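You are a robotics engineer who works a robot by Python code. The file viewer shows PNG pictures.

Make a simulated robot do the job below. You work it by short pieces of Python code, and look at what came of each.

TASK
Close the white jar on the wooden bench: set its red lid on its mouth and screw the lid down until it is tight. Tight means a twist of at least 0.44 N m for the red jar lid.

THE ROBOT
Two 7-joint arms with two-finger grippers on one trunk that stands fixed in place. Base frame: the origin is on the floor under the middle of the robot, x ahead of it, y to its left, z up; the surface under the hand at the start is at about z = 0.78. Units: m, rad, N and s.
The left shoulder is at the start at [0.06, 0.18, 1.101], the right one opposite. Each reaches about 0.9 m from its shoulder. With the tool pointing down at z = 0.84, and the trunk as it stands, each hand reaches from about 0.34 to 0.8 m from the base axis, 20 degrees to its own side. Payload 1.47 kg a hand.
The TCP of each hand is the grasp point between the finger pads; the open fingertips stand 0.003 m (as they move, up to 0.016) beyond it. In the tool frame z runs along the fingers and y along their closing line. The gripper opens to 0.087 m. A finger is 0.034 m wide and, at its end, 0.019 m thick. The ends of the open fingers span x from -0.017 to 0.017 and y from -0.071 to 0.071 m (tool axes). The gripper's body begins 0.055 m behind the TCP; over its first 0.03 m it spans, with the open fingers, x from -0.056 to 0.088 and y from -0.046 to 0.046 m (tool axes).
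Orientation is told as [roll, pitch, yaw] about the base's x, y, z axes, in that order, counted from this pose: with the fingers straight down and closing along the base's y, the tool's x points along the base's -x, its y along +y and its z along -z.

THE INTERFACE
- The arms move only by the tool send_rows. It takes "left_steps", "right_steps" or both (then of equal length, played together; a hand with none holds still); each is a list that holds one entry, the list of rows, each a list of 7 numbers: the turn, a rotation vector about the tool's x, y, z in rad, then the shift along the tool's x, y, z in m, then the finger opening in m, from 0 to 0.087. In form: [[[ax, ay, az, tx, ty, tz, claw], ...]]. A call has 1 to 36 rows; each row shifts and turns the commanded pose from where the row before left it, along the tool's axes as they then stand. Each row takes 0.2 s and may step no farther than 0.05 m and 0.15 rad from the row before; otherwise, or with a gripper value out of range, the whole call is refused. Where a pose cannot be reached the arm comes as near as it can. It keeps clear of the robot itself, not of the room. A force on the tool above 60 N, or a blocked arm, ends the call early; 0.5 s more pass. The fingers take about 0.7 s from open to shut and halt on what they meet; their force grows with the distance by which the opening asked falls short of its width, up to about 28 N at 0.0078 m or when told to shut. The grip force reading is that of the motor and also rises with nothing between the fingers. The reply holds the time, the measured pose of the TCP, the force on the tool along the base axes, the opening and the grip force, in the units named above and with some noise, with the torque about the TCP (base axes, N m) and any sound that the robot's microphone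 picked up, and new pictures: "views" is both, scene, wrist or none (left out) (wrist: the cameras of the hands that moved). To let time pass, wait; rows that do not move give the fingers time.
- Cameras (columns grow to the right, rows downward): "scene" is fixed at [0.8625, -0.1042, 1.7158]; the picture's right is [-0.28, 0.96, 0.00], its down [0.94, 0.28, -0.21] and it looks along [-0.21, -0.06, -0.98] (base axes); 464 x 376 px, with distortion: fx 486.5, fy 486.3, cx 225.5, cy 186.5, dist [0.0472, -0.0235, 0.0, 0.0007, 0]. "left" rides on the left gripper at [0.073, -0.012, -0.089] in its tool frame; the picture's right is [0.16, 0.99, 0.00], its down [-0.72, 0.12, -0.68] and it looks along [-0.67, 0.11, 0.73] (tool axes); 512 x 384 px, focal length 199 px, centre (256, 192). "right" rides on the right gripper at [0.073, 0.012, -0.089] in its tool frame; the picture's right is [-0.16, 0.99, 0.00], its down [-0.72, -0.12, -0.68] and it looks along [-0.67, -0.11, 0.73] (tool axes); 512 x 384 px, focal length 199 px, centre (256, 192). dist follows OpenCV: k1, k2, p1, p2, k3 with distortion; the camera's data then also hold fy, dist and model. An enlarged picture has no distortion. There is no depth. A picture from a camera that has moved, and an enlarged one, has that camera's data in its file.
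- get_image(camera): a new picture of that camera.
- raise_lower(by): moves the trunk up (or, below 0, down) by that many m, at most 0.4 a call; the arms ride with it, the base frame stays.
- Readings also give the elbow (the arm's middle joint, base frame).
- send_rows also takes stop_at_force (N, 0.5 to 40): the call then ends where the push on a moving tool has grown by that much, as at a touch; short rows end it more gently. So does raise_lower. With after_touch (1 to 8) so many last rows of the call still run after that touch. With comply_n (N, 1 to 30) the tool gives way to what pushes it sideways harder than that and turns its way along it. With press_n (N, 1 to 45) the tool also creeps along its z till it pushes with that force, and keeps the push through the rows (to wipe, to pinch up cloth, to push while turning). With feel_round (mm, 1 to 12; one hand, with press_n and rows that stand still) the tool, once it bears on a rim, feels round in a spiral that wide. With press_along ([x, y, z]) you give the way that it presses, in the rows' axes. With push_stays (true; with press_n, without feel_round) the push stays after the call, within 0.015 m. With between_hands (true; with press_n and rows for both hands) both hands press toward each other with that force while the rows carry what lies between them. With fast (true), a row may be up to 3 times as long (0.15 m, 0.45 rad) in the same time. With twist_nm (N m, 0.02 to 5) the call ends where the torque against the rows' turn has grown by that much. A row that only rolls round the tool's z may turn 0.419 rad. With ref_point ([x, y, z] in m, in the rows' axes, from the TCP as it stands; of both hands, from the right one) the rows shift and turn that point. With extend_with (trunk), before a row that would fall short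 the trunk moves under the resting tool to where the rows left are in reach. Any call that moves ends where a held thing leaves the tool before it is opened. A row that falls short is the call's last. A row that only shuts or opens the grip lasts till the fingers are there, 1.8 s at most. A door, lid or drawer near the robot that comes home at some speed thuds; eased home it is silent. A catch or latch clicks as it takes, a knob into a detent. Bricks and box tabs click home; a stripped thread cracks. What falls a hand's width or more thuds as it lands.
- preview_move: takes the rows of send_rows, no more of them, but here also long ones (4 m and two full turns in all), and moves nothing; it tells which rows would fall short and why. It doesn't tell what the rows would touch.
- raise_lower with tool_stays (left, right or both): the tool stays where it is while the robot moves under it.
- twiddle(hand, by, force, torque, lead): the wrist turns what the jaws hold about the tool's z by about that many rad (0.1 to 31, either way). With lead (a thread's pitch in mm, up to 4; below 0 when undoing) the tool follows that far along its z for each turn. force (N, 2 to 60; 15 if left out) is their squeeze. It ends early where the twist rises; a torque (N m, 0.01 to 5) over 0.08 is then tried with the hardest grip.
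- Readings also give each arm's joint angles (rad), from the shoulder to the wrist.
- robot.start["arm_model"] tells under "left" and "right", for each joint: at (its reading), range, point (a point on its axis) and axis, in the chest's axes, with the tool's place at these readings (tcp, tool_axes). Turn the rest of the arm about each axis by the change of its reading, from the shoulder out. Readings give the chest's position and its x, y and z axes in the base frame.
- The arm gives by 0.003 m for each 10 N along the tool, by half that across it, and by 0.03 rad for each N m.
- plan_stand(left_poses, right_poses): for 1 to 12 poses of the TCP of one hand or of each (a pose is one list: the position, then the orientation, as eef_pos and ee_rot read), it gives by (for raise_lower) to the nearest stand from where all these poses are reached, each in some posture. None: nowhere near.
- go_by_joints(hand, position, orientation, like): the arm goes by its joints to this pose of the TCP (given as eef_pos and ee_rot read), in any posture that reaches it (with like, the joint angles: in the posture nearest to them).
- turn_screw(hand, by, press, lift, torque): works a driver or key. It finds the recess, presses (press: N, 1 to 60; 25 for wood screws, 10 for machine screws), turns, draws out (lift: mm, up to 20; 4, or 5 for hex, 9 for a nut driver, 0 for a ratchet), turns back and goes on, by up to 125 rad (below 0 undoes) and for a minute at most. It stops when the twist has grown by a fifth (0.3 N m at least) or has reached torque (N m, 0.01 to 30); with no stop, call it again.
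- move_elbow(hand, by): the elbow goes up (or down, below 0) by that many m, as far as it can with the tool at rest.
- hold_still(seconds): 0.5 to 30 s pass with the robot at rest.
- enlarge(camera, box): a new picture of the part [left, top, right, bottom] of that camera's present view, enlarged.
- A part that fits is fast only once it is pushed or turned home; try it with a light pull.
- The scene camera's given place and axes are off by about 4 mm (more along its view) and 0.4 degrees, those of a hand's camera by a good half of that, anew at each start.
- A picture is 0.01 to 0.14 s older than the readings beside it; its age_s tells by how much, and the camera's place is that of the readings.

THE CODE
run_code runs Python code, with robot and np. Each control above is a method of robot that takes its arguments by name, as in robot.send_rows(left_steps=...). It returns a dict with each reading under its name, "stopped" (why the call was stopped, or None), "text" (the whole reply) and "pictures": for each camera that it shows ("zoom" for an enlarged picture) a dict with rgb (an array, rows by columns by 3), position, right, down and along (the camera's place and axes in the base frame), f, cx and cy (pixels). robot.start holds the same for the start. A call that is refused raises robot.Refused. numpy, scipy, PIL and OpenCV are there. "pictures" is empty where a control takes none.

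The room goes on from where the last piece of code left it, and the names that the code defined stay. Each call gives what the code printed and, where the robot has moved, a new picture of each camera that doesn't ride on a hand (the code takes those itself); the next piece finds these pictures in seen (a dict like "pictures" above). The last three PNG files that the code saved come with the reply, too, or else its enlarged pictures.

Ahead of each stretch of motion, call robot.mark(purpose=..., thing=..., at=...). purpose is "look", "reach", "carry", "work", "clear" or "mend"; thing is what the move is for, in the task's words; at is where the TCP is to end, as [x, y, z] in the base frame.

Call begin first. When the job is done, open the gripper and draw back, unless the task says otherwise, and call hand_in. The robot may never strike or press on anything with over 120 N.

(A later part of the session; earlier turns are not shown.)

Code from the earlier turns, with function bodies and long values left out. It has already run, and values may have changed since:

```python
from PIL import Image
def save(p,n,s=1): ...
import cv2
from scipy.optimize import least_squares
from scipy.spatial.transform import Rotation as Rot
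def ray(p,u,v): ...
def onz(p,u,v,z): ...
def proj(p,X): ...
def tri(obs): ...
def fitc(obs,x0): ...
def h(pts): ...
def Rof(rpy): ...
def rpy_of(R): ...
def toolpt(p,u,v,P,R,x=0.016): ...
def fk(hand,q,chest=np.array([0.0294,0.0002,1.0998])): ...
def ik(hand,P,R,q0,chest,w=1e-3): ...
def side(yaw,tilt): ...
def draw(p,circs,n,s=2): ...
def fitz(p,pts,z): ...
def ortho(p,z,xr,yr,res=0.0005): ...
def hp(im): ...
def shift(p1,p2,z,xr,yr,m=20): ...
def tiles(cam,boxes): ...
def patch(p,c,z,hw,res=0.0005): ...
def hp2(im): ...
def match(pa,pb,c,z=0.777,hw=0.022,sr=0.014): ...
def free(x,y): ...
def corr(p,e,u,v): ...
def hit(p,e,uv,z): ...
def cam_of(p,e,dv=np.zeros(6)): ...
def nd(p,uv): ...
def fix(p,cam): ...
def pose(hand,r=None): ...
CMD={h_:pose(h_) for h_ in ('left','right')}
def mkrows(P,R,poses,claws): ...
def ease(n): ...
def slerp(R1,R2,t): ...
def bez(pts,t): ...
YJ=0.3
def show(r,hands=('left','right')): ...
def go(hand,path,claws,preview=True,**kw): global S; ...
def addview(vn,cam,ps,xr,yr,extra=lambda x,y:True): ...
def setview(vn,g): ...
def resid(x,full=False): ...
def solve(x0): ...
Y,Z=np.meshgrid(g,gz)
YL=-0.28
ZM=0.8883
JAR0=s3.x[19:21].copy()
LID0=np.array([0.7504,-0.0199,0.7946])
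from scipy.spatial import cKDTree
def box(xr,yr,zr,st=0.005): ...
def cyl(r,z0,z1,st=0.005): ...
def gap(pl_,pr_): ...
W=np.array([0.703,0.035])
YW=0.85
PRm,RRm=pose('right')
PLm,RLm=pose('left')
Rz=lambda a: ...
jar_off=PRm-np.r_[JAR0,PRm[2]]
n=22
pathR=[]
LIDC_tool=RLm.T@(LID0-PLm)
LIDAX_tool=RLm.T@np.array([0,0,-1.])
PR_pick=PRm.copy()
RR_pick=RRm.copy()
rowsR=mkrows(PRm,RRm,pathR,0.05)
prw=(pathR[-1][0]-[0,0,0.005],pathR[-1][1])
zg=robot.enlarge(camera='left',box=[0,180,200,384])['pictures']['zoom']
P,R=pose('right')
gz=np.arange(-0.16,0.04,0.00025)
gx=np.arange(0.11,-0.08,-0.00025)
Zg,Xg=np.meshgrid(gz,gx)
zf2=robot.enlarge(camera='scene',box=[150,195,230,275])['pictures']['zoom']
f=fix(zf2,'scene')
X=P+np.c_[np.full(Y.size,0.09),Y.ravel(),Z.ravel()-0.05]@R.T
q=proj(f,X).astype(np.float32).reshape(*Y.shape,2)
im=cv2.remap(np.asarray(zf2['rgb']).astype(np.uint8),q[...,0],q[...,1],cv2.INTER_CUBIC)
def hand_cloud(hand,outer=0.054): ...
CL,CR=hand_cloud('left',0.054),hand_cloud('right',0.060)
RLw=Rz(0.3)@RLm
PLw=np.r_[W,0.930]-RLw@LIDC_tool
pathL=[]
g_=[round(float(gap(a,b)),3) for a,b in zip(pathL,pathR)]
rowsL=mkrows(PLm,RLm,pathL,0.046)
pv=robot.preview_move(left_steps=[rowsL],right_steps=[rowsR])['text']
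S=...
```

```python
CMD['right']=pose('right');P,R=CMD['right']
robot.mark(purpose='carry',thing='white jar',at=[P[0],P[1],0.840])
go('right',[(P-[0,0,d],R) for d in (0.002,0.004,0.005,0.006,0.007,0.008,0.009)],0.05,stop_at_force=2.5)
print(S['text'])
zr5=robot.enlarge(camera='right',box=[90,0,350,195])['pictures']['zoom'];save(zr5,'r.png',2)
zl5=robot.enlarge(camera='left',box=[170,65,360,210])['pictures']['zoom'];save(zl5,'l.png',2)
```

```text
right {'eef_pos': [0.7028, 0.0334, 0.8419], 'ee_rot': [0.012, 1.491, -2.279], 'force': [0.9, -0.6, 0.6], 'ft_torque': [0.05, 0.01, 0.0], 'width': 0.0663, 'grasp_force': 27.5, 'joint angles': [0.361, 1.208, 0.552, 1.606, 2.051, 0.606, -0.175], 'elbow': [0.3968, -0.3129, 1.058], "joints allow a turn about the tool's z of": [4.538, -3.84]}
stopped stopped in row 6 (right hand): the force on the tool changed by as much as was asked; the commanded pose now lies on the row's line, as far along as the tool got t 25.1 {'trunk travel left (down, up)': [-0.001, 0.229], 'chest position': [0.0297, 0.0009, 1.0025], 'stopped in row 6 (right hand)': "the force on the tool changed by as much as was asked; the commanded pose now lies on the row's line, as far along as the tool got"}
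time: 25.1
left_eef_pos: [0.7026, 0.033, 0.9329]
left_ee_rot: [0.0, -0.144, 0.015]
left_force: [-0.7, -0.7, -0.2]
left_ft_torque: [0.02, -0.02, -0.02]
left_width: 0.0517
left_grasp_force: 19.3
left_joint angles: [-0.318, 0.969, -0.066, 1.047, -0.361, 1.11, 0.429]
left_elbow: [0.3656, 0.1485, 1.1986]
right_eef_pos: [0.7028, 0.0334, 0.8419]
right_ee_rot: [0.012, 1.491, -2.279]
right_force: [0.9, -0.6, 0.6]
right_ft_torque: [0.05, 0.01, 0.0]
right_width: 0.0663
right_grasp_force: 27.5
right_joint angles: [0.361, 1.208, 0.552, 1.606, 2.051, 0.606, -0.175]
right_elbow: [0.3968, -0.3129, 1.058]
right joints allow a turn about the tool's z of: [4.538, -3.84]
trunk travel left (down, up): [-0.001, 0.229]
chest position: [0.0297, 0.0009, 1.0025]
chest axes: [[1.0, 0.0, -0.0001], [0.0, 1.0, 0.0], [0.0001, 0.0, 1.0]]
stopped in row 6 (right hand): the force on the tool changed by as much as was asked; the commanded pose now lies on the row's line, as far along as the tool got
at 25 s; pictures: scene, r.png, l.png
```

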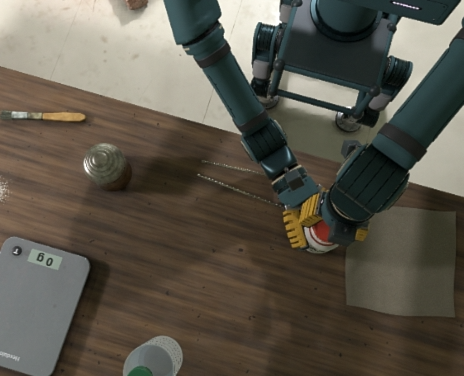

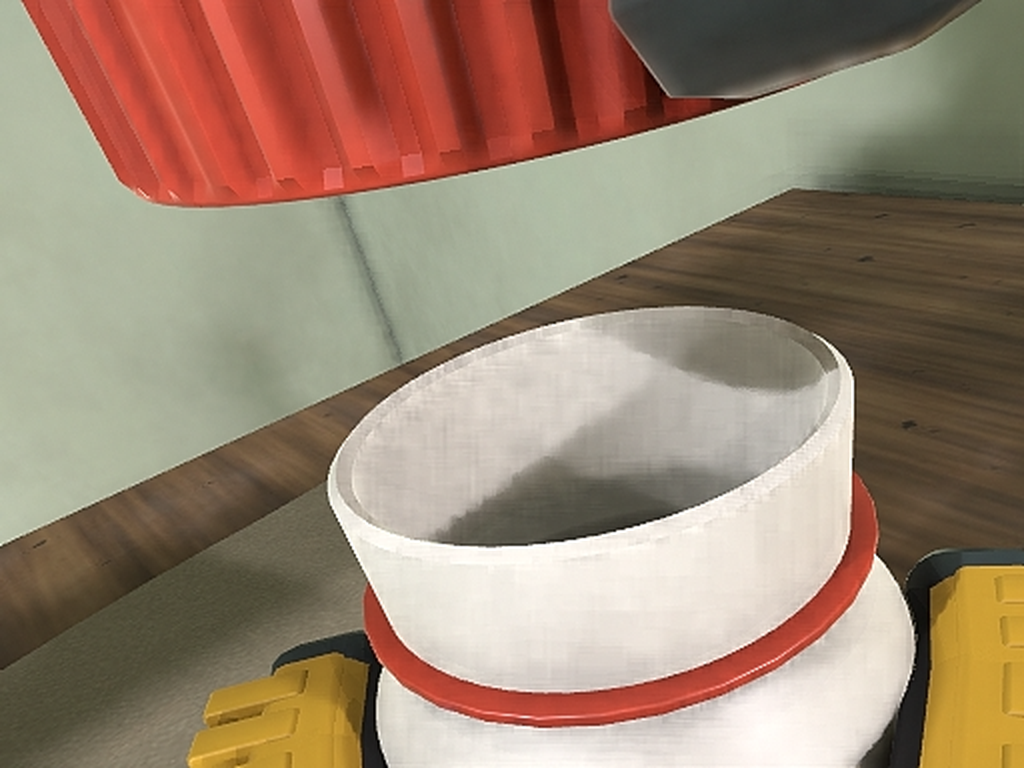

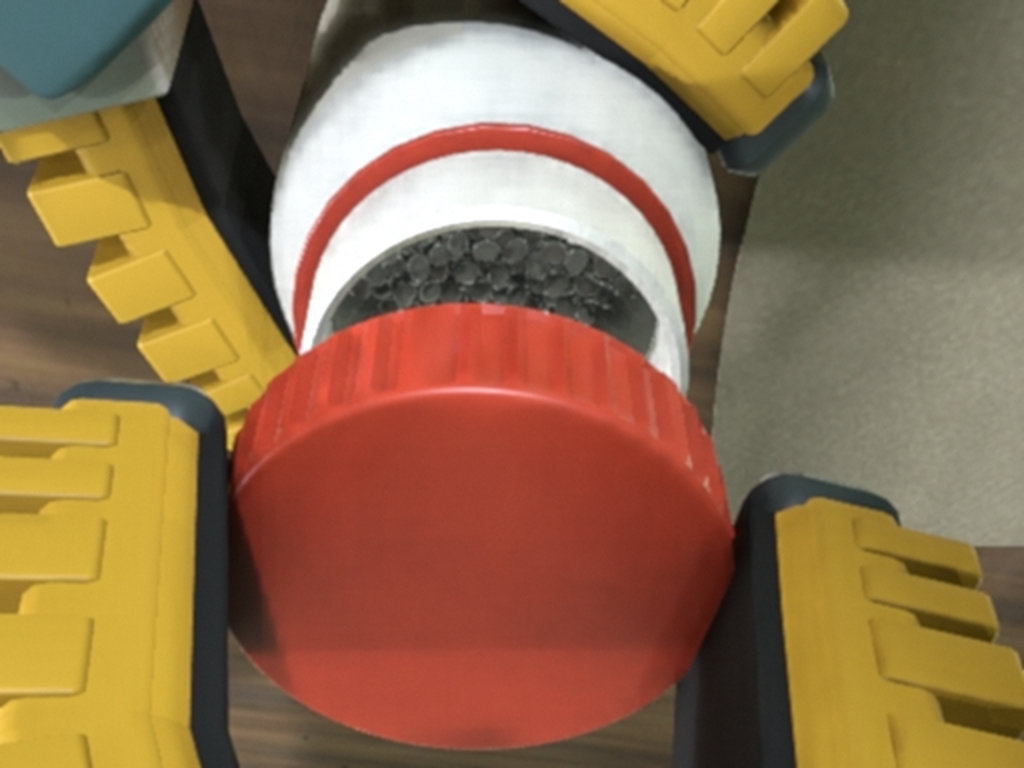

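```python
from scipy.ndimage import map_coordinates
def circ3(c,r,nrm,ang):
    nrm=np.array(nrm,float);nrm/=np.linalg.norm(nrm);e1=np.cross([0,1,0],nrm);e1/=np.linalg.norm(e1);e2=np.cross(nrm,e1)
    return np.array(c)+r*(np.outer(np.cos(ang),e1)+np.outer(np.sin(ang),e2))
ANG=np.linspace(0,2*np.pi,721)
def cres(p,pts,c,r,nrm=(0,0,1)):
    Yq=proj(p,circ3(c,r,nrm,ANG));out=[]
    for b in np.array(pts):
        i=np.argmin(((Yq[:-1]-b)**2).sum(1));t=Yq[i+1]-Yq[i];t/=np.linalg.norm(t);dd=b-Yq[i];out.append(t[0]*dd[1]-t[1]*dd[0])
    return np.array(out)
fr,fl=fix(zr5,'right'),fix(zl5,'left')
mouth_r=h([(328,485),(345,442),(400,390),(480,346),(580,316),(690,306),(780,319),(835,347),(853,385),(345,522),(400,555),(490,565),(600,549),(700,520),(790,473)])
ring_r=h([(364,615),(380,660),(440,706),(540,726),(650,716),(760,678),(840,615),(877,540),(870,495)])
lidb_r=h([(122,186),(160,204),(220,208),(300,201),(400,184),(500,164),(600,141),(700,115)])
mouth_l=h([(313,345),(335,295),(385,250),(440,227),(500,220),(560,229),(620,262),(660,305),(680,360)])
ring_l=h([(293,325),(300,255),(335,195),(400,143),(490,123),(570,136),(640,178),(683,240),(696,310)])
lidt_l=h([(232,500),(280,445),(360,405),(470,388),(560,399),(640,435),(705,492),(734,550),(720,615),(670,688),(590,731),(490,748),(390,735),(300,700),(240,640)])
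lidb_l=h([(240,425),(280,378),(340,332),(400,309),(470,303),(550,313),(620,342),(680,390),(715,445)])
def f1(p,sets,x0):
    s=least_squares(lambda x:np.concatenate([cres(p,pts,x+[0,0,dz],r) for pts,dz,r in sets]),x0,x_scale=0.001);return s.x.round(4),np.std(s.fun).round(2)
print('R jar',f1(fr,[(mouth_r,0,0.0273),(ring_r,-0.0163,0.0303)],np.r_[W,0.888]))
print('L jar',f1(fl,[(mouth_l,0,0.0270),(ring_l,-0.0163,0.0303)],np.r_[W,0.888]))
print('L lid',f1(fl,[(lidt_l,0,0.0304),(lidb_l,-0.0146,0.0306)],np.r_[W,0.93]))
print('R lid',f1(fr,[(lidb_r,-0.0146,0.0304)],np.r_[W,0.93]))
def res(x):
    j=x[:3];l=x[3:6];nl=np.r_[x[6:8],1];d=x[8:11];nl=nl/np.linalg.norm(nl)
    return np.r_[cres(fr,mouth_r,j+d,0.0273),cres(fr,ring_r,j+d-[0,0,x[11]],x[12]),cres(fl,mouth_l,j,0.0268),cres(fl,ring_l,j-[0,0,x[11]],x[12]),
      cres(fl,lidt_l,l,0.0304,nl),cres(fl,lidb_l,l-0.0146*nl,0.0306,nl),cres(fr,lidb_r,l+d-0.0146*nl,0.0304,nl),d/0.002,x[6:8]/0.03]
s=least_squares(res,np.r_[W,0.888,W,0.93,0,0,0,0,0,0.016,0.0303],x_scale=0.001);print(s.x.round(4),np.std(s.fun))
P,R=pose('left');print('lid by kin',P+R@LIDC_tool)
P,R=pose('right');print('jar by kin',P+R@RR_pick.T@(np.r_[JAR0,ZM]-PR_pick))
draw(fr,[(*(s.x[:3]+s.x[8:11]),0.0273),(*(s.x[3:6]+s.x[8:11]-[0,0,0.0146]),0.0304)],'d1.png')
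draw(fl,[(*s.x[:3],0.0273),(*s.x[3:6],0.0304),(*(s.x[3:6]-[0,0,0.0146]),0.0306),(*(s.x[:3]-[0,0,s.x[11]]),s.x[12])],'d2.png')
```

```text
R jar (array([0.7044, 0.0364, 0.8876]), np.float64(0.94))
L jar (array([0.7059, 0.0335, 0.8905]), np.float64(1.96))
L lid (array([0.7066, 0.0312, 0.9291]), np.float64(1.0))
R lid (array([0.7033, 0.0325, 0.9288]), np.float64(0.71))
[ 7.071e-01  3.370e-02  8.880e-01  7.065e-01  3.120e-02  9.292e-01
  1.800e-03 -5.200e-03 -2.500e-03  3.200e-03 -7.000e-04  1.620e-02
  3.080e-02] 1.0164149813568988
lid by kin [0.70535163 0.0333206  0.92801372]
jar by kin [0.70511778 0.03647902 0.88989551]
at 25 s; pictures: d1.png, d2.png
```

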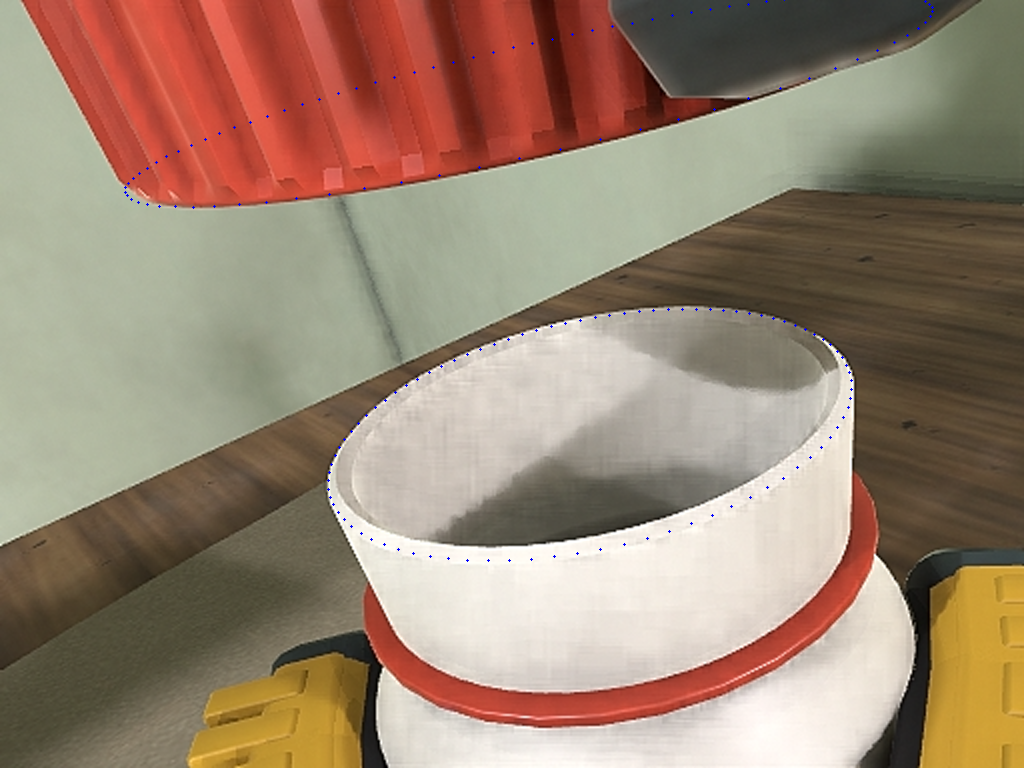

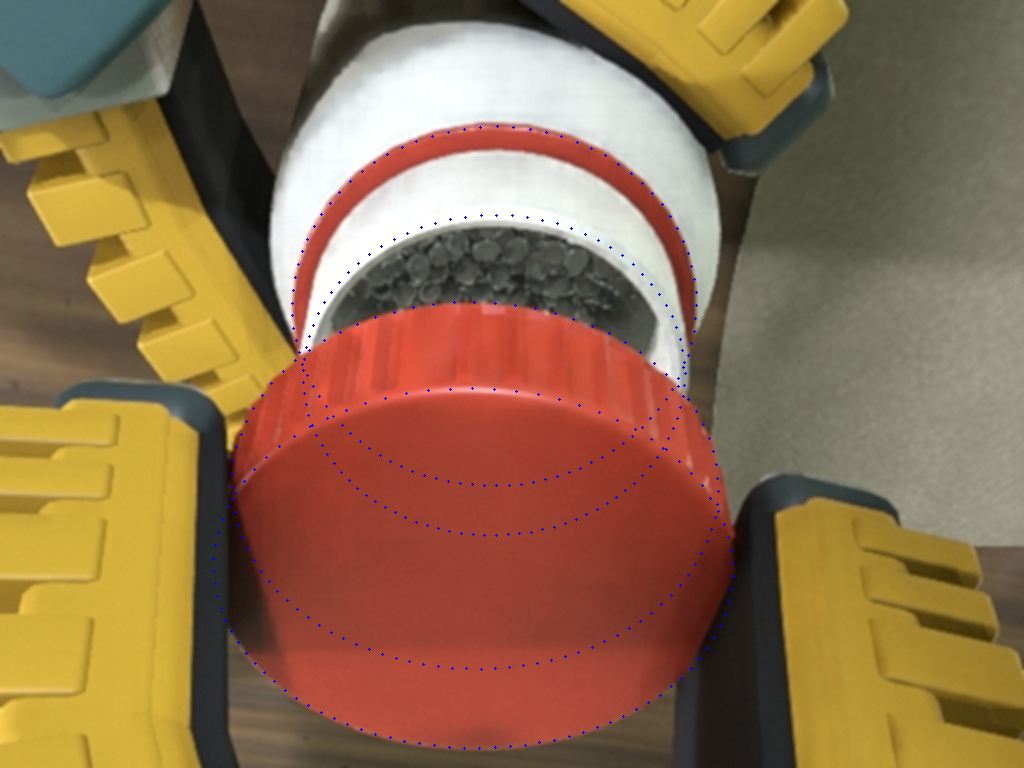

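```python
CMD['left']=pose('left');P,R=CMD['left']
T=P+[0.0005,0.0026,-0.0225]
robot.mark(purpose='carry',thing='red lid',at=(T-[0,0,0.012]).tolist())
go('left',[(bez([P,P+[0.0005,0.0026,-0.01],T],t),R) for t in (0.2,0.5,0.78,0.94,1.0)],0.046)
zr6=robot.enlarge(camera='right',box=[110,20,370,215])['pictures']['zoom'];save(zr6,'r.png',2)
zl6=robot.enlarge(camera='left',box=[170,65,360,210])['pictures']['zoom'];save(zl6,'l.png',2)
```

```text
left {'eef_pos': [0.6998, 0.0358, 0.9116], 'ee_rot': [0.002, -0.144, 0.015], 'force': [-0.5, 0.2, 0.4], 'ft_torque': [0.0, -0.02, -0.02], 'width': 0.0517, 'grasp_force': 19.5, 'joint angles': [-0.305, 0.984, -0.072, 1.08, -0.365, 1.058, 0.435], 'elbow': [0.3689, 0.1494, 1.1934], "joints allow a turn about the tool's z of": [3.665, -3.142]}
stopped None t 26.4 {'trunk travel left (down, up)': [-0.001, 0.229], 'chest position': [0.0296, 0.0009, 1.0025]}
at 26 s; pictures: scene, r.png, l.png
```

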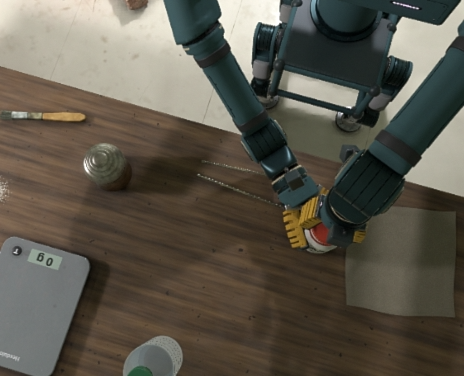

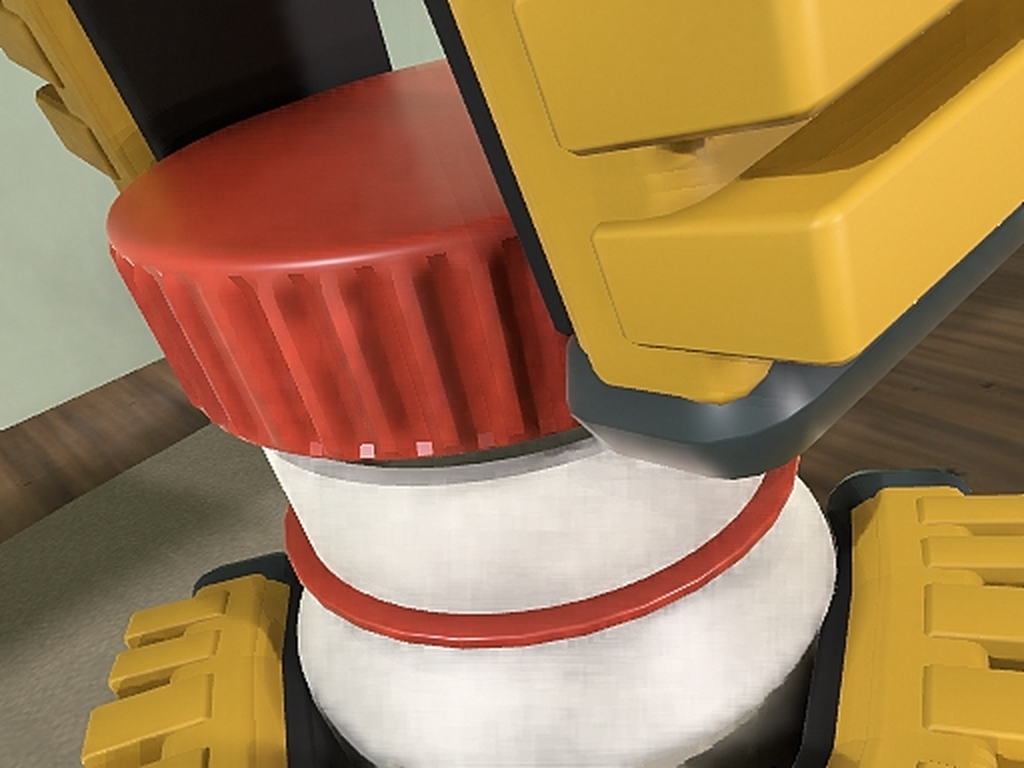

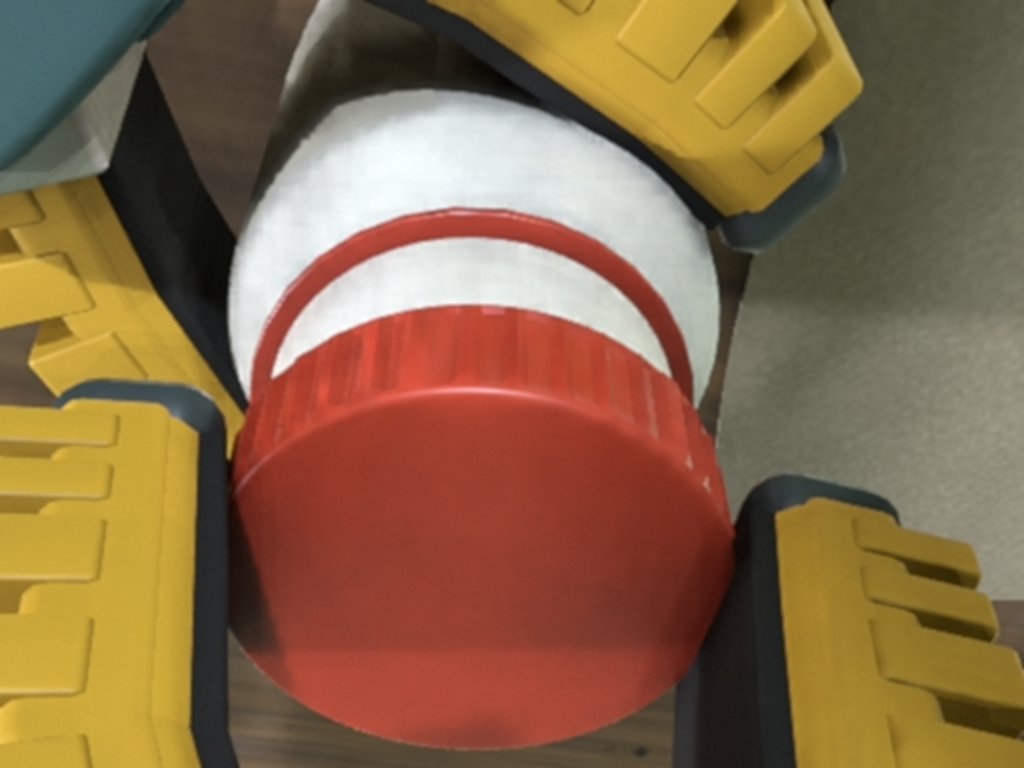

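```python
fr6,fl6=fix(zr6,'right'),fix(zl6,'left')
lidt_r6=h([(108,232),(120,195),(160,161),(230,127),(320,91),(400,69),(440,60)])
lidb_r6=h([(205,413),(240,438),(300,455),(370,459),(450,454),(520,442),(570,430)])
ring_r6=h([(286,535),(302,581),(362,627),(462,647),(572,637),(682,599),(762,536),(797,475)])
ring_l6=h([(251,400),(262,335),(300,275),(370,228),(465,208),(550,219),(620,256),(670,315),(693,390)])
print('R jar',f1(fr6,[(ring_r6,-0.0162,0.0308)],np.r_[W,0.888]))
print('L jar',f1(fl6,[(ring_l6,-0.0162,0.0308)],np.r_[W,0.888]))
print('L lid',f1(fl6,[(lidt_l,0,0.0304),(lidb_l,-0.0146,0.0306)],np.r_[W,0.91]))
print('R lid',f1(fr6,[(lidb_r6,-0.0146,0.0304),(lidt_r6,0,0.0302)],np.r_[W,0.91]))
def res(x):
    j=x[:3];l=x[3:6];nl=np.r_[x[6:8],1];d=x[8:11];nl=nl/np.linalg.norm(nl)
    return np.r_[cres(fr,mouth_r,j+d,0.0273),cres(fr6,ring_r6,j+d-[0,0,x[11]],x[12]),cres(fl6,ring_l6,j-[0,0,x[11]],x[12]),
      cres(fl6,lidt_l,l,0.0304,nl),cres(fl6,lidb_l,l-0.0146*nl,0.0306,nl),cres(fr6,lidb_r6,l+d-0.0146*nl,0.0304,nl),cres(fr6,lidt_r6,l+d-0.0005*nl,0.0302,nl),d/0.002,x[6:8]/0.03]
s6=least_squares(res,np.r_[W,0.888,W,0.91,0,0,0,0,0,0.016,0.0308],x_scale=0.001);print(s6.x.round(4),np.std(s6.fun),'jar-lid',(s6.x[:3]-s6.x[3:6]).round(4))
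x=s6.x
draw(fr6,[(*(x[:3]+x[8:11]),0.0273),(*(x[3:6]+x[8:11]-[0,0,0.0146]),0.0304),(*(x[3:6]+x[8:11]),0.0302)],'d1.png')
```

```text
R jar (array([0.7051, 0.0376, 0.8867]), np.float64(0.43))
L jar (array([0.7072, 0.0354, 0.8866]), np.float64(0.45))
L lid (array([0.7059, 0.0359, 0.9065]), np.float64(0.98))
R lid (array([0.7042, 0.0372, 0.9062]), np.float64(0.47))
[ 0.7063  0.0353  0.8876  0.706   0.0359  0.9065 -0.0016 -0.0094 -0.0019
  0.0013 -0.      0.0162  0.0304] 0.794681376808293 jar-lid [ 0.0003 -0.0006 -0.0189]
at 26 s; pictures: d1.png
```

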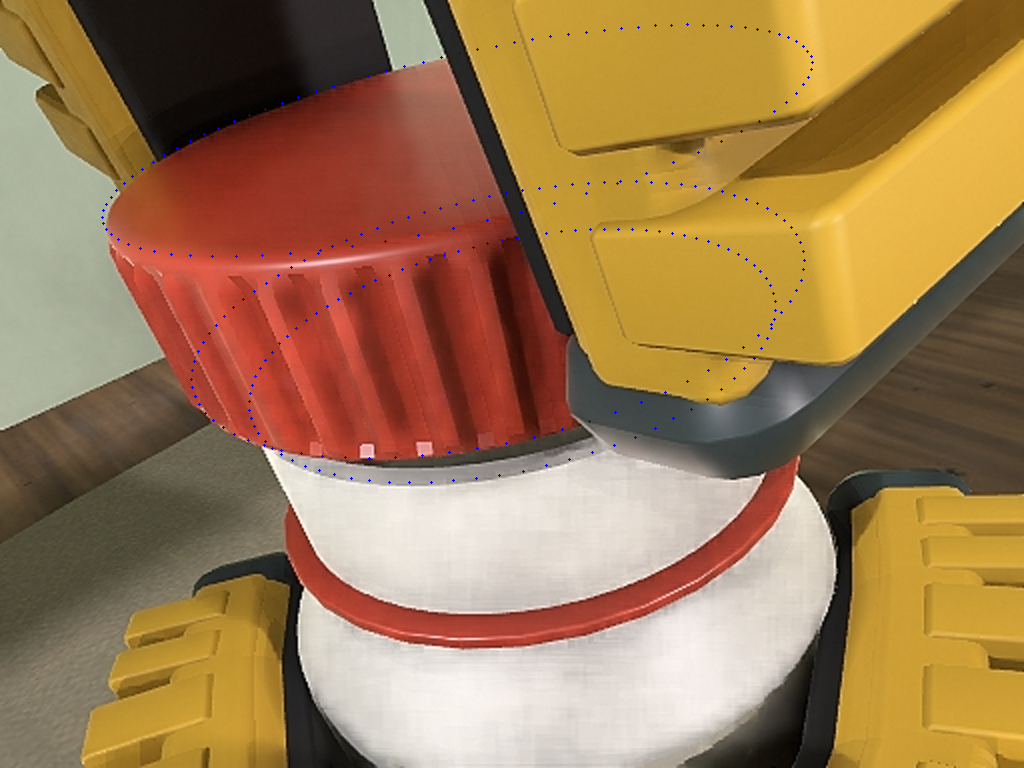

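```python
P,R=CMD['left'];print(P, zl6['position']-R@np.array([0.073,-0.012,-0.089]))
robot.mark(purpose='carry',thing='red lid',at=(P-[0,0,0.012]).tolist())
ds=[0.002,0.004,0.006,0.0075,0.009,0.0105,0.012,0.0135,0.015,0.0165,0.018]
go('left',[(P+[0.0005,0,-d],R) for d in ds],0.046,stop_at_force=3.5)
show(S,('right',))
zr7=robot.enlarge(camera='right',box=[110,20,370,215])['pictures']['zoom'];save(zr7,'r.png',2)
zl7=robot.enlarge(camera='left',box=[170,65,360,210])['pictures']['zoom'];save(zl7,'l.png',2)
```

```text
[0.7031 0.0356 0.9104] [0.70222664 0.03637385 0.91129687]
left {'eef_pos': [0.7017, 0.0344, 0.8984], 'ee_rot': [0.0, -0.142, 0.015], 'force': [-0.2, 0.0, 0.6], 'ft_torque': [-0.05, -0.01, 0.03], 'width': 0.0525, 'grasp_force': 20.4, 'joint angles': [-0.3, 1.0, -0.073, 1.087, -0.367, 1.035, 0.436], 'elbow': [0.3731, 0.1502, 1.1871], "joints allow a turn about the tool's z of": [3.665, -3.142]}
stopped stopped in row 10 (left hand): the force on the tool changed by as much as was asked; the commanded pose now lies on the row's line, as far along as the tool got t 28.9 {'trunk travel left (down, up)': [-0.001, 0.229], 'chest position': [0.0296, 0.0009, 1.0025], 'stopped in row 10 (left hand)': "the force on the tool changed by as much as was asked; the commanded pose now lies on the row's line, as far along as the tool got"}
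right {'eef_pos': [0.7028, 0.0333, 0.8418], 'ee_rot': [0.013, 1.491, -2.276], 'force': [1.0, 0.2, 1.4], 'ft_torque': [0.08, 0.0, -0.02], 'width': 0.0659, 'grasp_force': 26.9, 'joint angles': [0.361, 1.208, 0.552, 1.606, 2.051, 0.606, -0.176], 'elbow': [0.3968, -0.3129, 1.058]}
stopped stopped in row 10 (left hand): the force on the tool changed by as much as was asked; the commanded pose now lies on the row's line, as far along as the tool got t 28.9 {'trunk travel left (down, up)': [-0.001, 0.229], 'chest position': [0.0296, 0.0009, 1.0025], 'stopped in row 10 (left hand)': "the force on the tool changed by as much as was asked; the commanded pose now lies on the row's line, as far along as the tool got"}
at 29 s; pictures: scene, r.png, l.png
```

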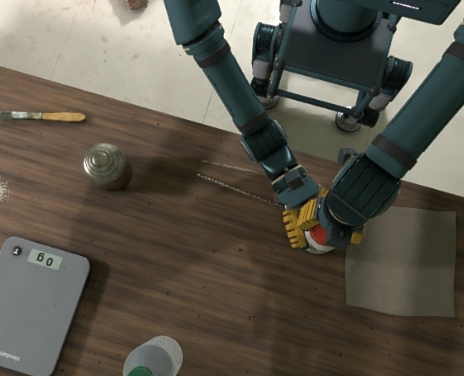

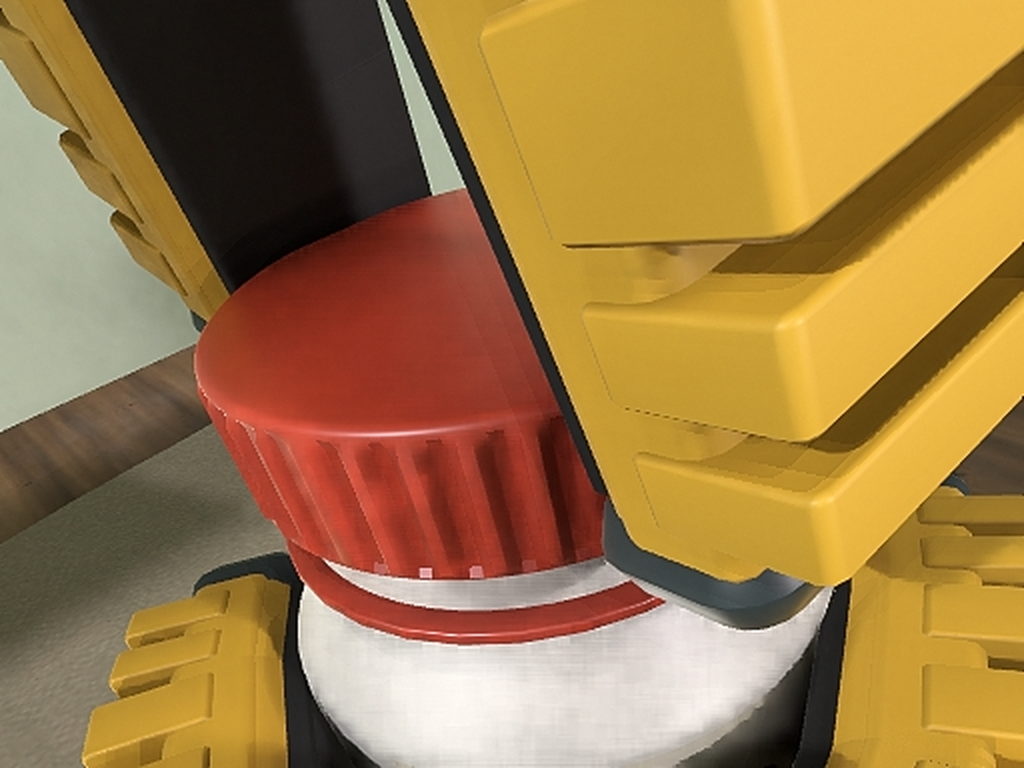

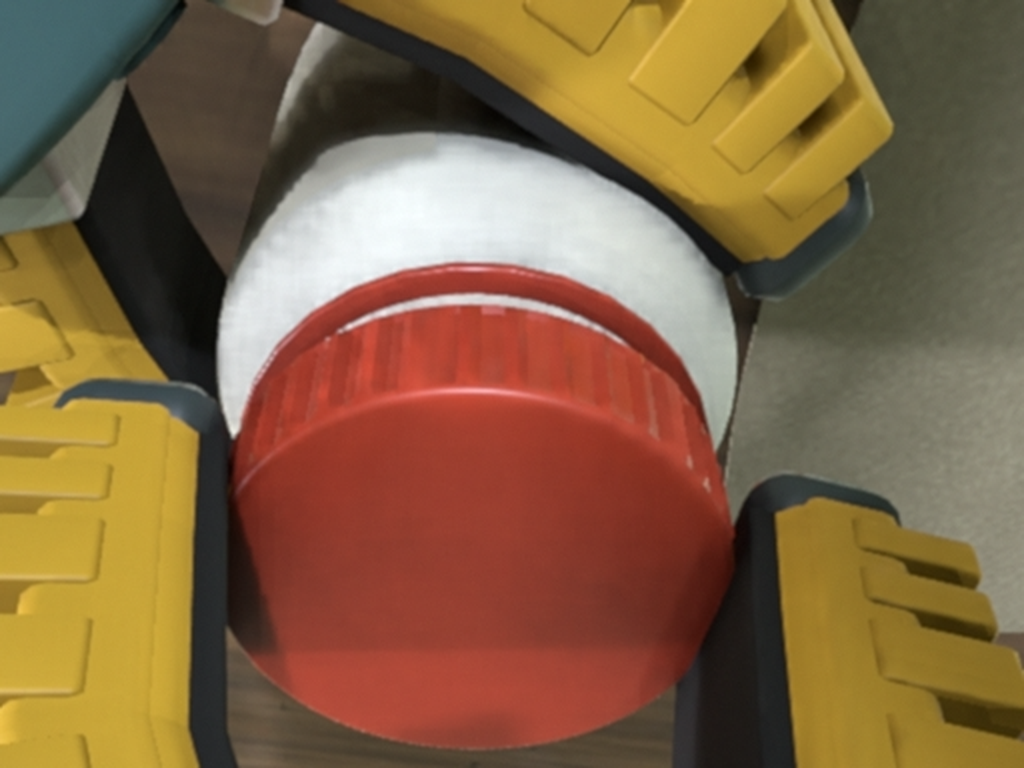

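```python
LIDC_tool=np.array([-0.0024,0.0,0.005])
P,R=pose('left');CMD['left']=(P,R)
C=P+R@LIDC_tool;ax=R.T@np.array([0,0,-1.]);print(C,ax)
steps=[0.05,0.1]+[0.145]*17+[0.1,0.05]
angs=np.cumsum(steps)
path=[(C-Rz(-a)@R@LIDC_tool,Rz(-a)@R) for a in angs]
prw=pose('right');print([round(float(gap(p_,prw)),3) for p_ in path])
robot.mark(purpose='work',thing='red lid',at=P.tolist())
go('left',path,0.046,press_n=5,press_along=ax.tolist(),twist_nm=0.3)
show(S,('right',))
zr8=robot.enlarge(camera='right',box=[110,20,370,215])['pictures']['zoom'];save(zr8,'r.png',2)
zl8=robot.enlarge(camera='left',box=[170,65,360,210])['pictures']['zoom'];save(zl8,'l.png',2)
```

```text
[0.70478311 0.03444625 0.89378998] [1.41523266e-01 2.16840434e-19 9.89934930e-01]
[0.011, 0.008, 0.005, 0.005, 0.006, 0.007, 0.007, 0.007, 0.008, 0.011, 0.015, 0.02, 0.022, 0.022, 0.023, 0.024, 0.024, 0.023, 0.023, 0.022, 0.022]
left {'eef_pos': [0.7076, 0.036, 0.8958], 'ee_rot': [-0.001, -0.143, -2.748], 'force': [-5.7, 0.3, 6.2], 'ft_torque': [0.01, 0.15, 0.07], 'width': 0.0532, 'grasp_force': 20.3, 'joint angles': [-0.103, 1.258, 0.443, 0.6, -0.658, 1.569, -2.344], 'elbow': [0.4135, 0.1594, 1.0958], "joints allow a turn about the tool's z of": [0.698, -5.585]}
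stopped None t 33.7 {'trunk travel left (down, up)': [-0.001, 0.229], 'chest position': [0.0283, 0.0, 1.0021]}
right {'eef_pos': [0.7032, 0.0335, 0.8418], 'ee_rot': [-0.019, 1.493, -2.31], 'force': [4.5, 0.5, -2.3], 'ft_torque': [0.13, 0.08, -0.03], 'width': 0.0659, 'grasp_force': 26.9, 'joint angles': [0.361, 1.21, 0.552, 1.602, 2.051, 0.604, -0.173], 'elbow': [0.3955, -0.3143, 1.0581]}
stopped None t 33.7 {'trunk travel left (down, up)': [-0.001, 0.229], 'chest position': [0.0283, 0.0, 1.0021]}
at 34 s; pictures: scene, r.png, l.png
```

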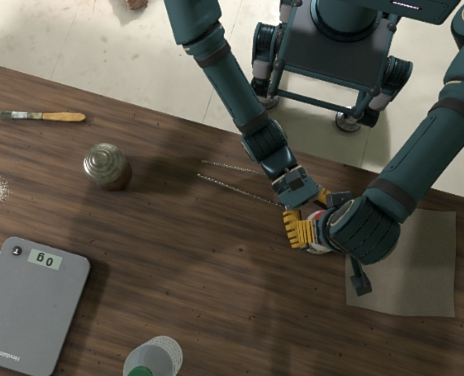

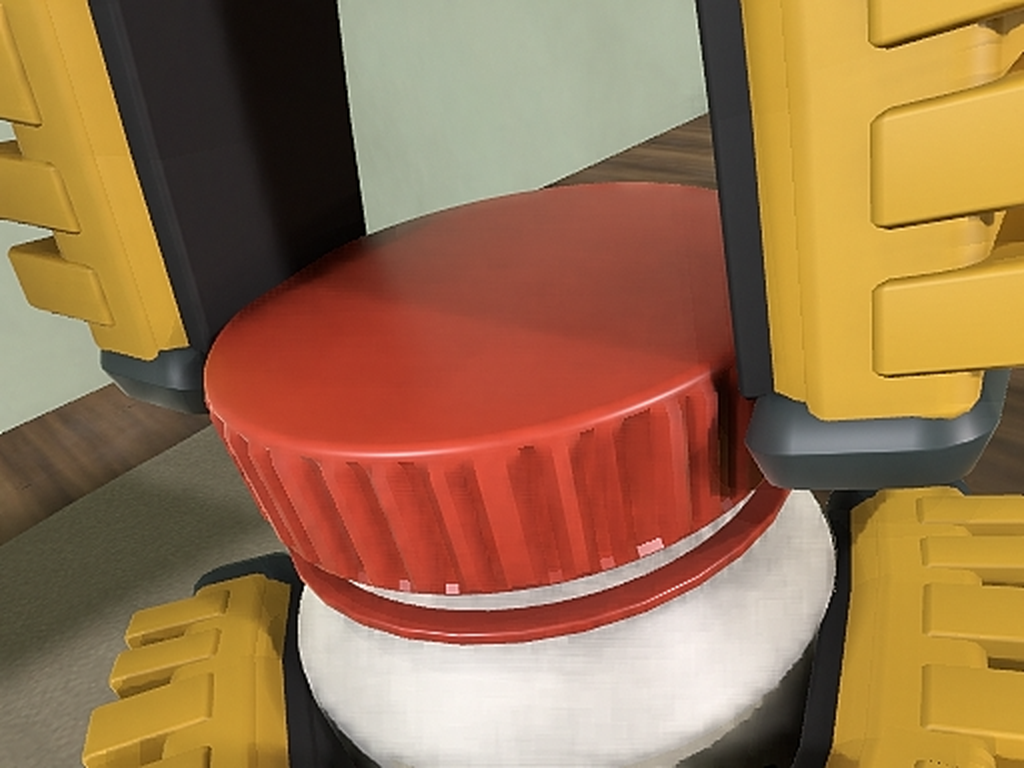

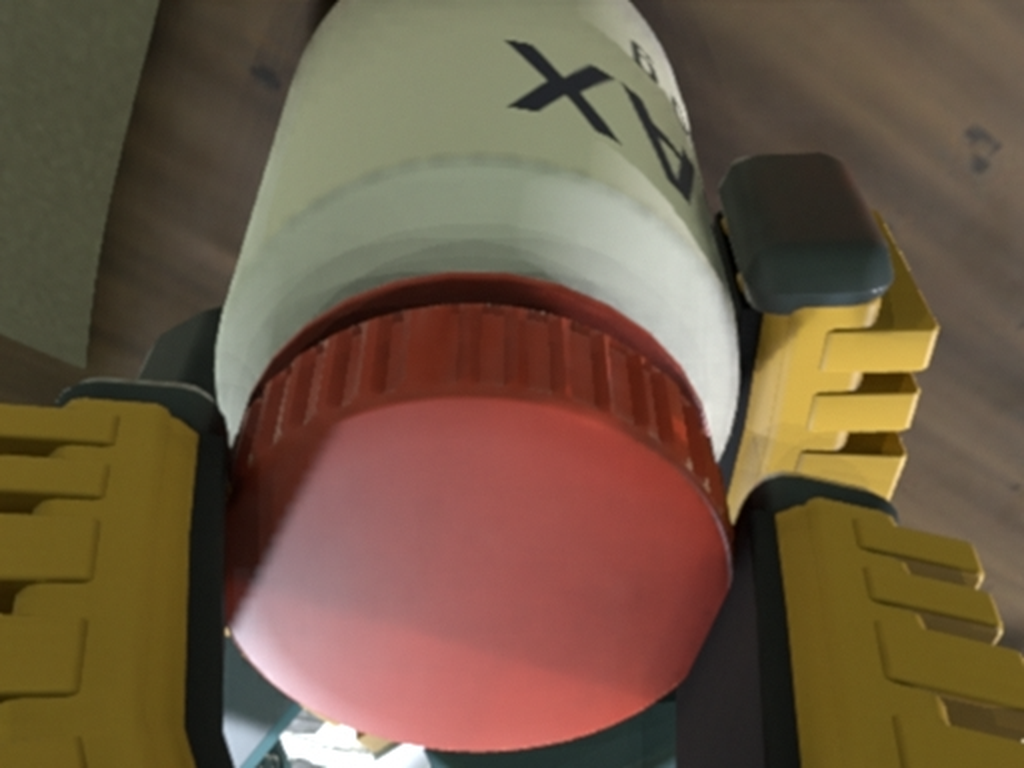

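```python
fr7,fr8,fl7,fl8=fix(zr7,'right'),fix(zr8,'right'),fix(zl7,'left'),fix(zl8,'left')
lidt_r7=h([(195,365),(203,330),(235,290),(300,248),(380,213),(460,189)]);lidb_r7=h([(290,540),(325,562),(380,577),(450,580),(530,573),(595,561)])
lidt_r8=h([(205,380),(215,345),(260,299),(330,255),(420,217),(520,191),(610,182),(700,188)]);lidb_r8=h([(300,560),(345,582),(400,592),(470,594),(560,583),(650,555),(720,518)])
ring_r8=h([(303,581),(362,624),(462,644),(572,634),(682,596),(762,534),(785,495)])
for nm,f_,a_,b_ in (('before',fr7,lidt_r7,lidb_r7),('after',fr8,lidt_r8,lidb_r8)):
    print(nm,f1(f_,[(b_,-0.0146,0.0304),(a_,-0.0005,0.0302)],np.r_[W,0.89]))
print('ring',f1(fr8,[(ring_r8,0,0.0304)],np.r_[W,0.872]))
for nm,f_,z_ in (('L before',fl7,zl7),('L after',fl8,zl8)):
    print(nm,f1(f_,[(lidt_l,0,0.0304),(lidb_l,-0.0146,0.0306)],np.r_[W,0.89]))
P,R=pose('left');print(zl8['position']-R@np.array([0.073,-0.012,-0.089]),P+R@LIDC_tool,CMD['left'][0])
```

```text
before (array([0.7047, 0.0363, 0.894 ]), np.float64(0.51))
after (array([0.7054, 0.0369, 0.8919]), np.float64(0.89))
ring (array([0.7055, 0.0376, 0.8705]), np.float64(0.53))
L before (array([0.7065, 0.0362, 0.8937]), np.float64(0.99))
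L after (array([0.704 , 0.0351, 0.8924]), np.float64(0.99))
[0.70782249 0.03592442 0.89710006] [0.70474614 0.03482032 0.89119307] [0.70763316 0.03562309 0.8984    ]
at 34 s; pictures: none, as the robot has not moved
```

```python
LC=np.array([0.7052,0.0356]);ZT=0.8919
P,R=pose('left');P=np.array([0.7080,0.0358,0.8968]);CMD['left']=(P,R)
y0=-2.748;Y1=0.12
up=np.r_[LC,ZT+0.010]
path=[(P,R),(P,R),(P+(up-P)*0.4,Rof([0,-0.08,y0+0.06])),(up,Rof([0,0,y0+0.16]))]
ys=np.linspace(y0+0.16,Y1,9)[1:]
path+=[(up,Rof([0,0,y])) for y in ys]
cl=[0.063]*len(path)
CLo=CL;CL=hand_cloud('left',0.060)
print([round(float(gap(p_,pose('right'))),3) for p_ in path]);CL=CLo
robot.mark(purpose='work',thing='red lid',at=[*LC,ZT+0.002])
go('left',path,cl)
zr9=robot.enlarge(camera='right',box=[110,20,370,215])['pictures']['zoom'];save(zr9,'r.png',2)
zl9=robot.enlarge(camera='left',box=[170,65,360,210])['pictures']['zoom']
P,R=pose('left');print(zl9['position']-R@np.array([0.073,-0.012,-0.089]))
draw(fix(zl9,'left'),[(*LC,ZT,0.0304),(*LC,ZT-0.0146,0.0306)],'d1.png')
```

```text
[0.02, 0.02, 0.024, 0.022, 0.024, 0.022, 0.02, 0.008, 0.006, 0.006, 0.008, 0.019]
left {'eef_pos': [0.7063, 0.0364, 0.8996], 'ee_rot': [0.001, 0.0, 0.121], 'force': [0.7, 0.0, 0.0], 'ft_torque': [-0.02, 0.0, 0.02], 'width': 0.0647, 'grasp_force': 3.5, 'joint angles': [-0.284, 1.11, -0.086, 0.855, -0.279, 1.279, 0.459], 'elbow': [0.3889, 0.1352, 1.1532], "joints allow a turn about the tool's z of": [3.665, -2.793]}
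stopped None t 37.0 {'trunk travel left (down, up)': [-0.001, 0.229], 'chest position': [0.0287, -0.0001, 1.002]}
[0.70640705 0.03571207 0.89851204]
at 37 s; pictures: scene, r.png, d1.png
```

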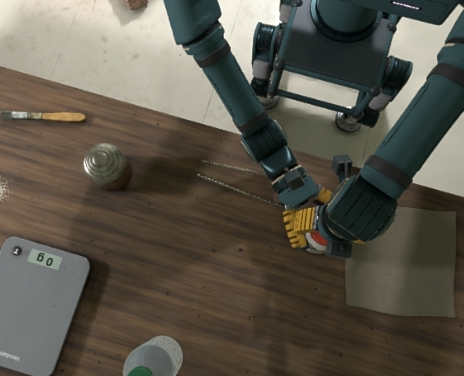

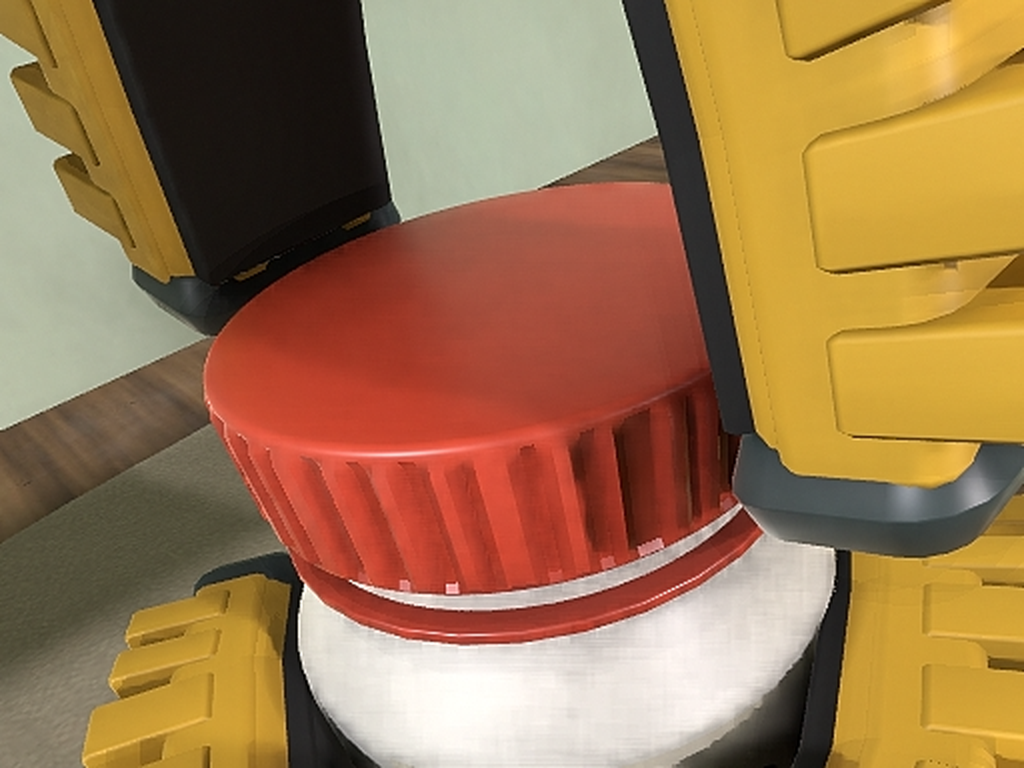

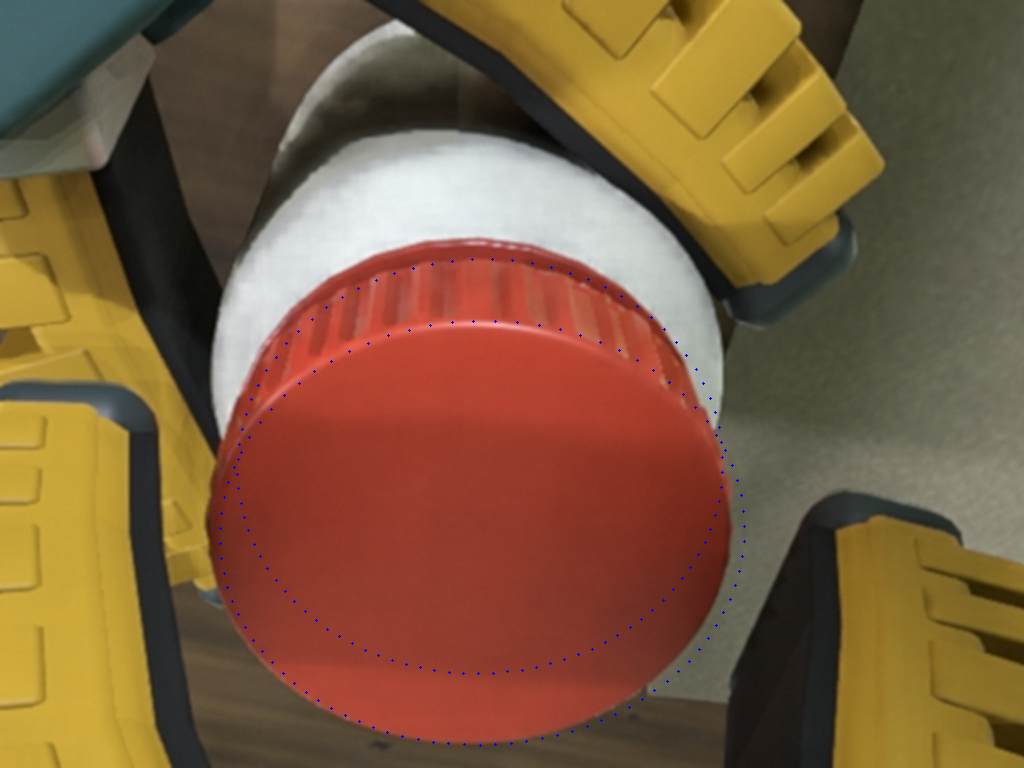

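```python
P,R=pose('left');P=np.array([0.7063,0.0361,0.899]);R=Rof([0,0,Y1]);CMD['left']=(P,R)
T=P+[-0.0019,-0.0014,-0.0045]
robot.mark(purpose='work',thing='red lid',at=T.tolist())
go('left',[(P+(T-P)*0.6,R),(T,R),(T,R),(T,R)],[0.063,0.058,0.052,0.040])
steps=[0.08]+[0.16]*11+[0.12]+[0.08]*15
angs=np.cumsum(steps);print(angs[-1])
go('left',[(T,Rz(-a)@R) for a in angs],0.040,press_n=5,twist_nm=0.4)
show(S,('right',))
zr10=robot.enlarge(camera='right',box=[110,20,370,215])['pictures']['zoom'];save(zr10,'r.png',2)
zl10=robot.enlarge(camera='left',box=[170,65,360,210])['pictures']['zoom'];save(zl10,'l.png',2)
```

```text
left {'eef_pos': [0.7039, 0.0353, 0.8956], 'ee_rot': [0.004, -0.002, 0.115], 'force': [-0.1, 0.7, 2.1], 'mean force': [0.29, -0.29, 0.91], 'ft_torque': [0.05, 0.0, -0.02], 'width': 0.0537, 'grasp_force': 29.0, 'joint angles': [-0.286, 1.105, -0.086, 0.876, -0.281, 1.262, 0.461], 'elbow': [0.3908, 0.1364, 1.1554], "joints allow a turn about the tool's z of": [3.665, -2.793]}
stopped None t 38.5 {'trunk travel left (down, up)': [-0.001, 0.229], 'chest position': [0.0286, -0.0001, 1.0021]}
3.1600000000000006
left {'eef_pos': [0.7049, 0.0365, 0.8944], 'ee_rot': [0.009, 0.001, -1.607], 'force': [4.2, 3.3, 1.3], 'ft_torque': [0.1, -0.05, -0.25], 'width': 0.0537, 'grasp_force': 27.8, 'joint angles': [-0.166, 1.107, 0.202, 0.885, -0.545, 1.293, -1.155], 'elbow': [0.3964, 0.1646, 1.1448], "joints allow a turn about the tool's z of": [1.92, -4.538]}
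stopped stopped in row 13 (left hand): the torque grew by the amount asked; the commanded pose is now the measured one t 41.6 {'trunk travel left (down, up)': [-0.001, 0.229], 'chest position': [0.0286, -0.0001, 1.002], 'stopped in row 13 (left hand)': 'the torque grew by the amount asked; the commanded pose is now the measured one'}
right {'eef_pos': [0.7014, 0.0322, 0.8418], 'ee_rot': [0.008, 1.492, -2.286], 'force': [-4.4, -2.6, 0.8], 'ft_torque': [-0.02, 0.01, 0.28], 'width': 0.0625, 'grasp_force': 20.0, 'joint angles': [0.363, 1.204, 0.55, 1.614, 2.059, 0.609, -0.183], 'elbow': [0.3975, -0.3158, 1.0602]}
stopped stopped in row 13 (left hand): the torque grew by the amount asked; the commanded pose is now the measured one t 41.6 {'trunk travel left (down, up)': [-0.001, 0.229], 'chest position': [0.0286, -0.0001, 1.002], 'stopped in row 13 (left hand)': 'the torque grew by the amount asked; the commanded pose is now the measured one'}
at 42 s; pictures: scene, r.png, l.png
```

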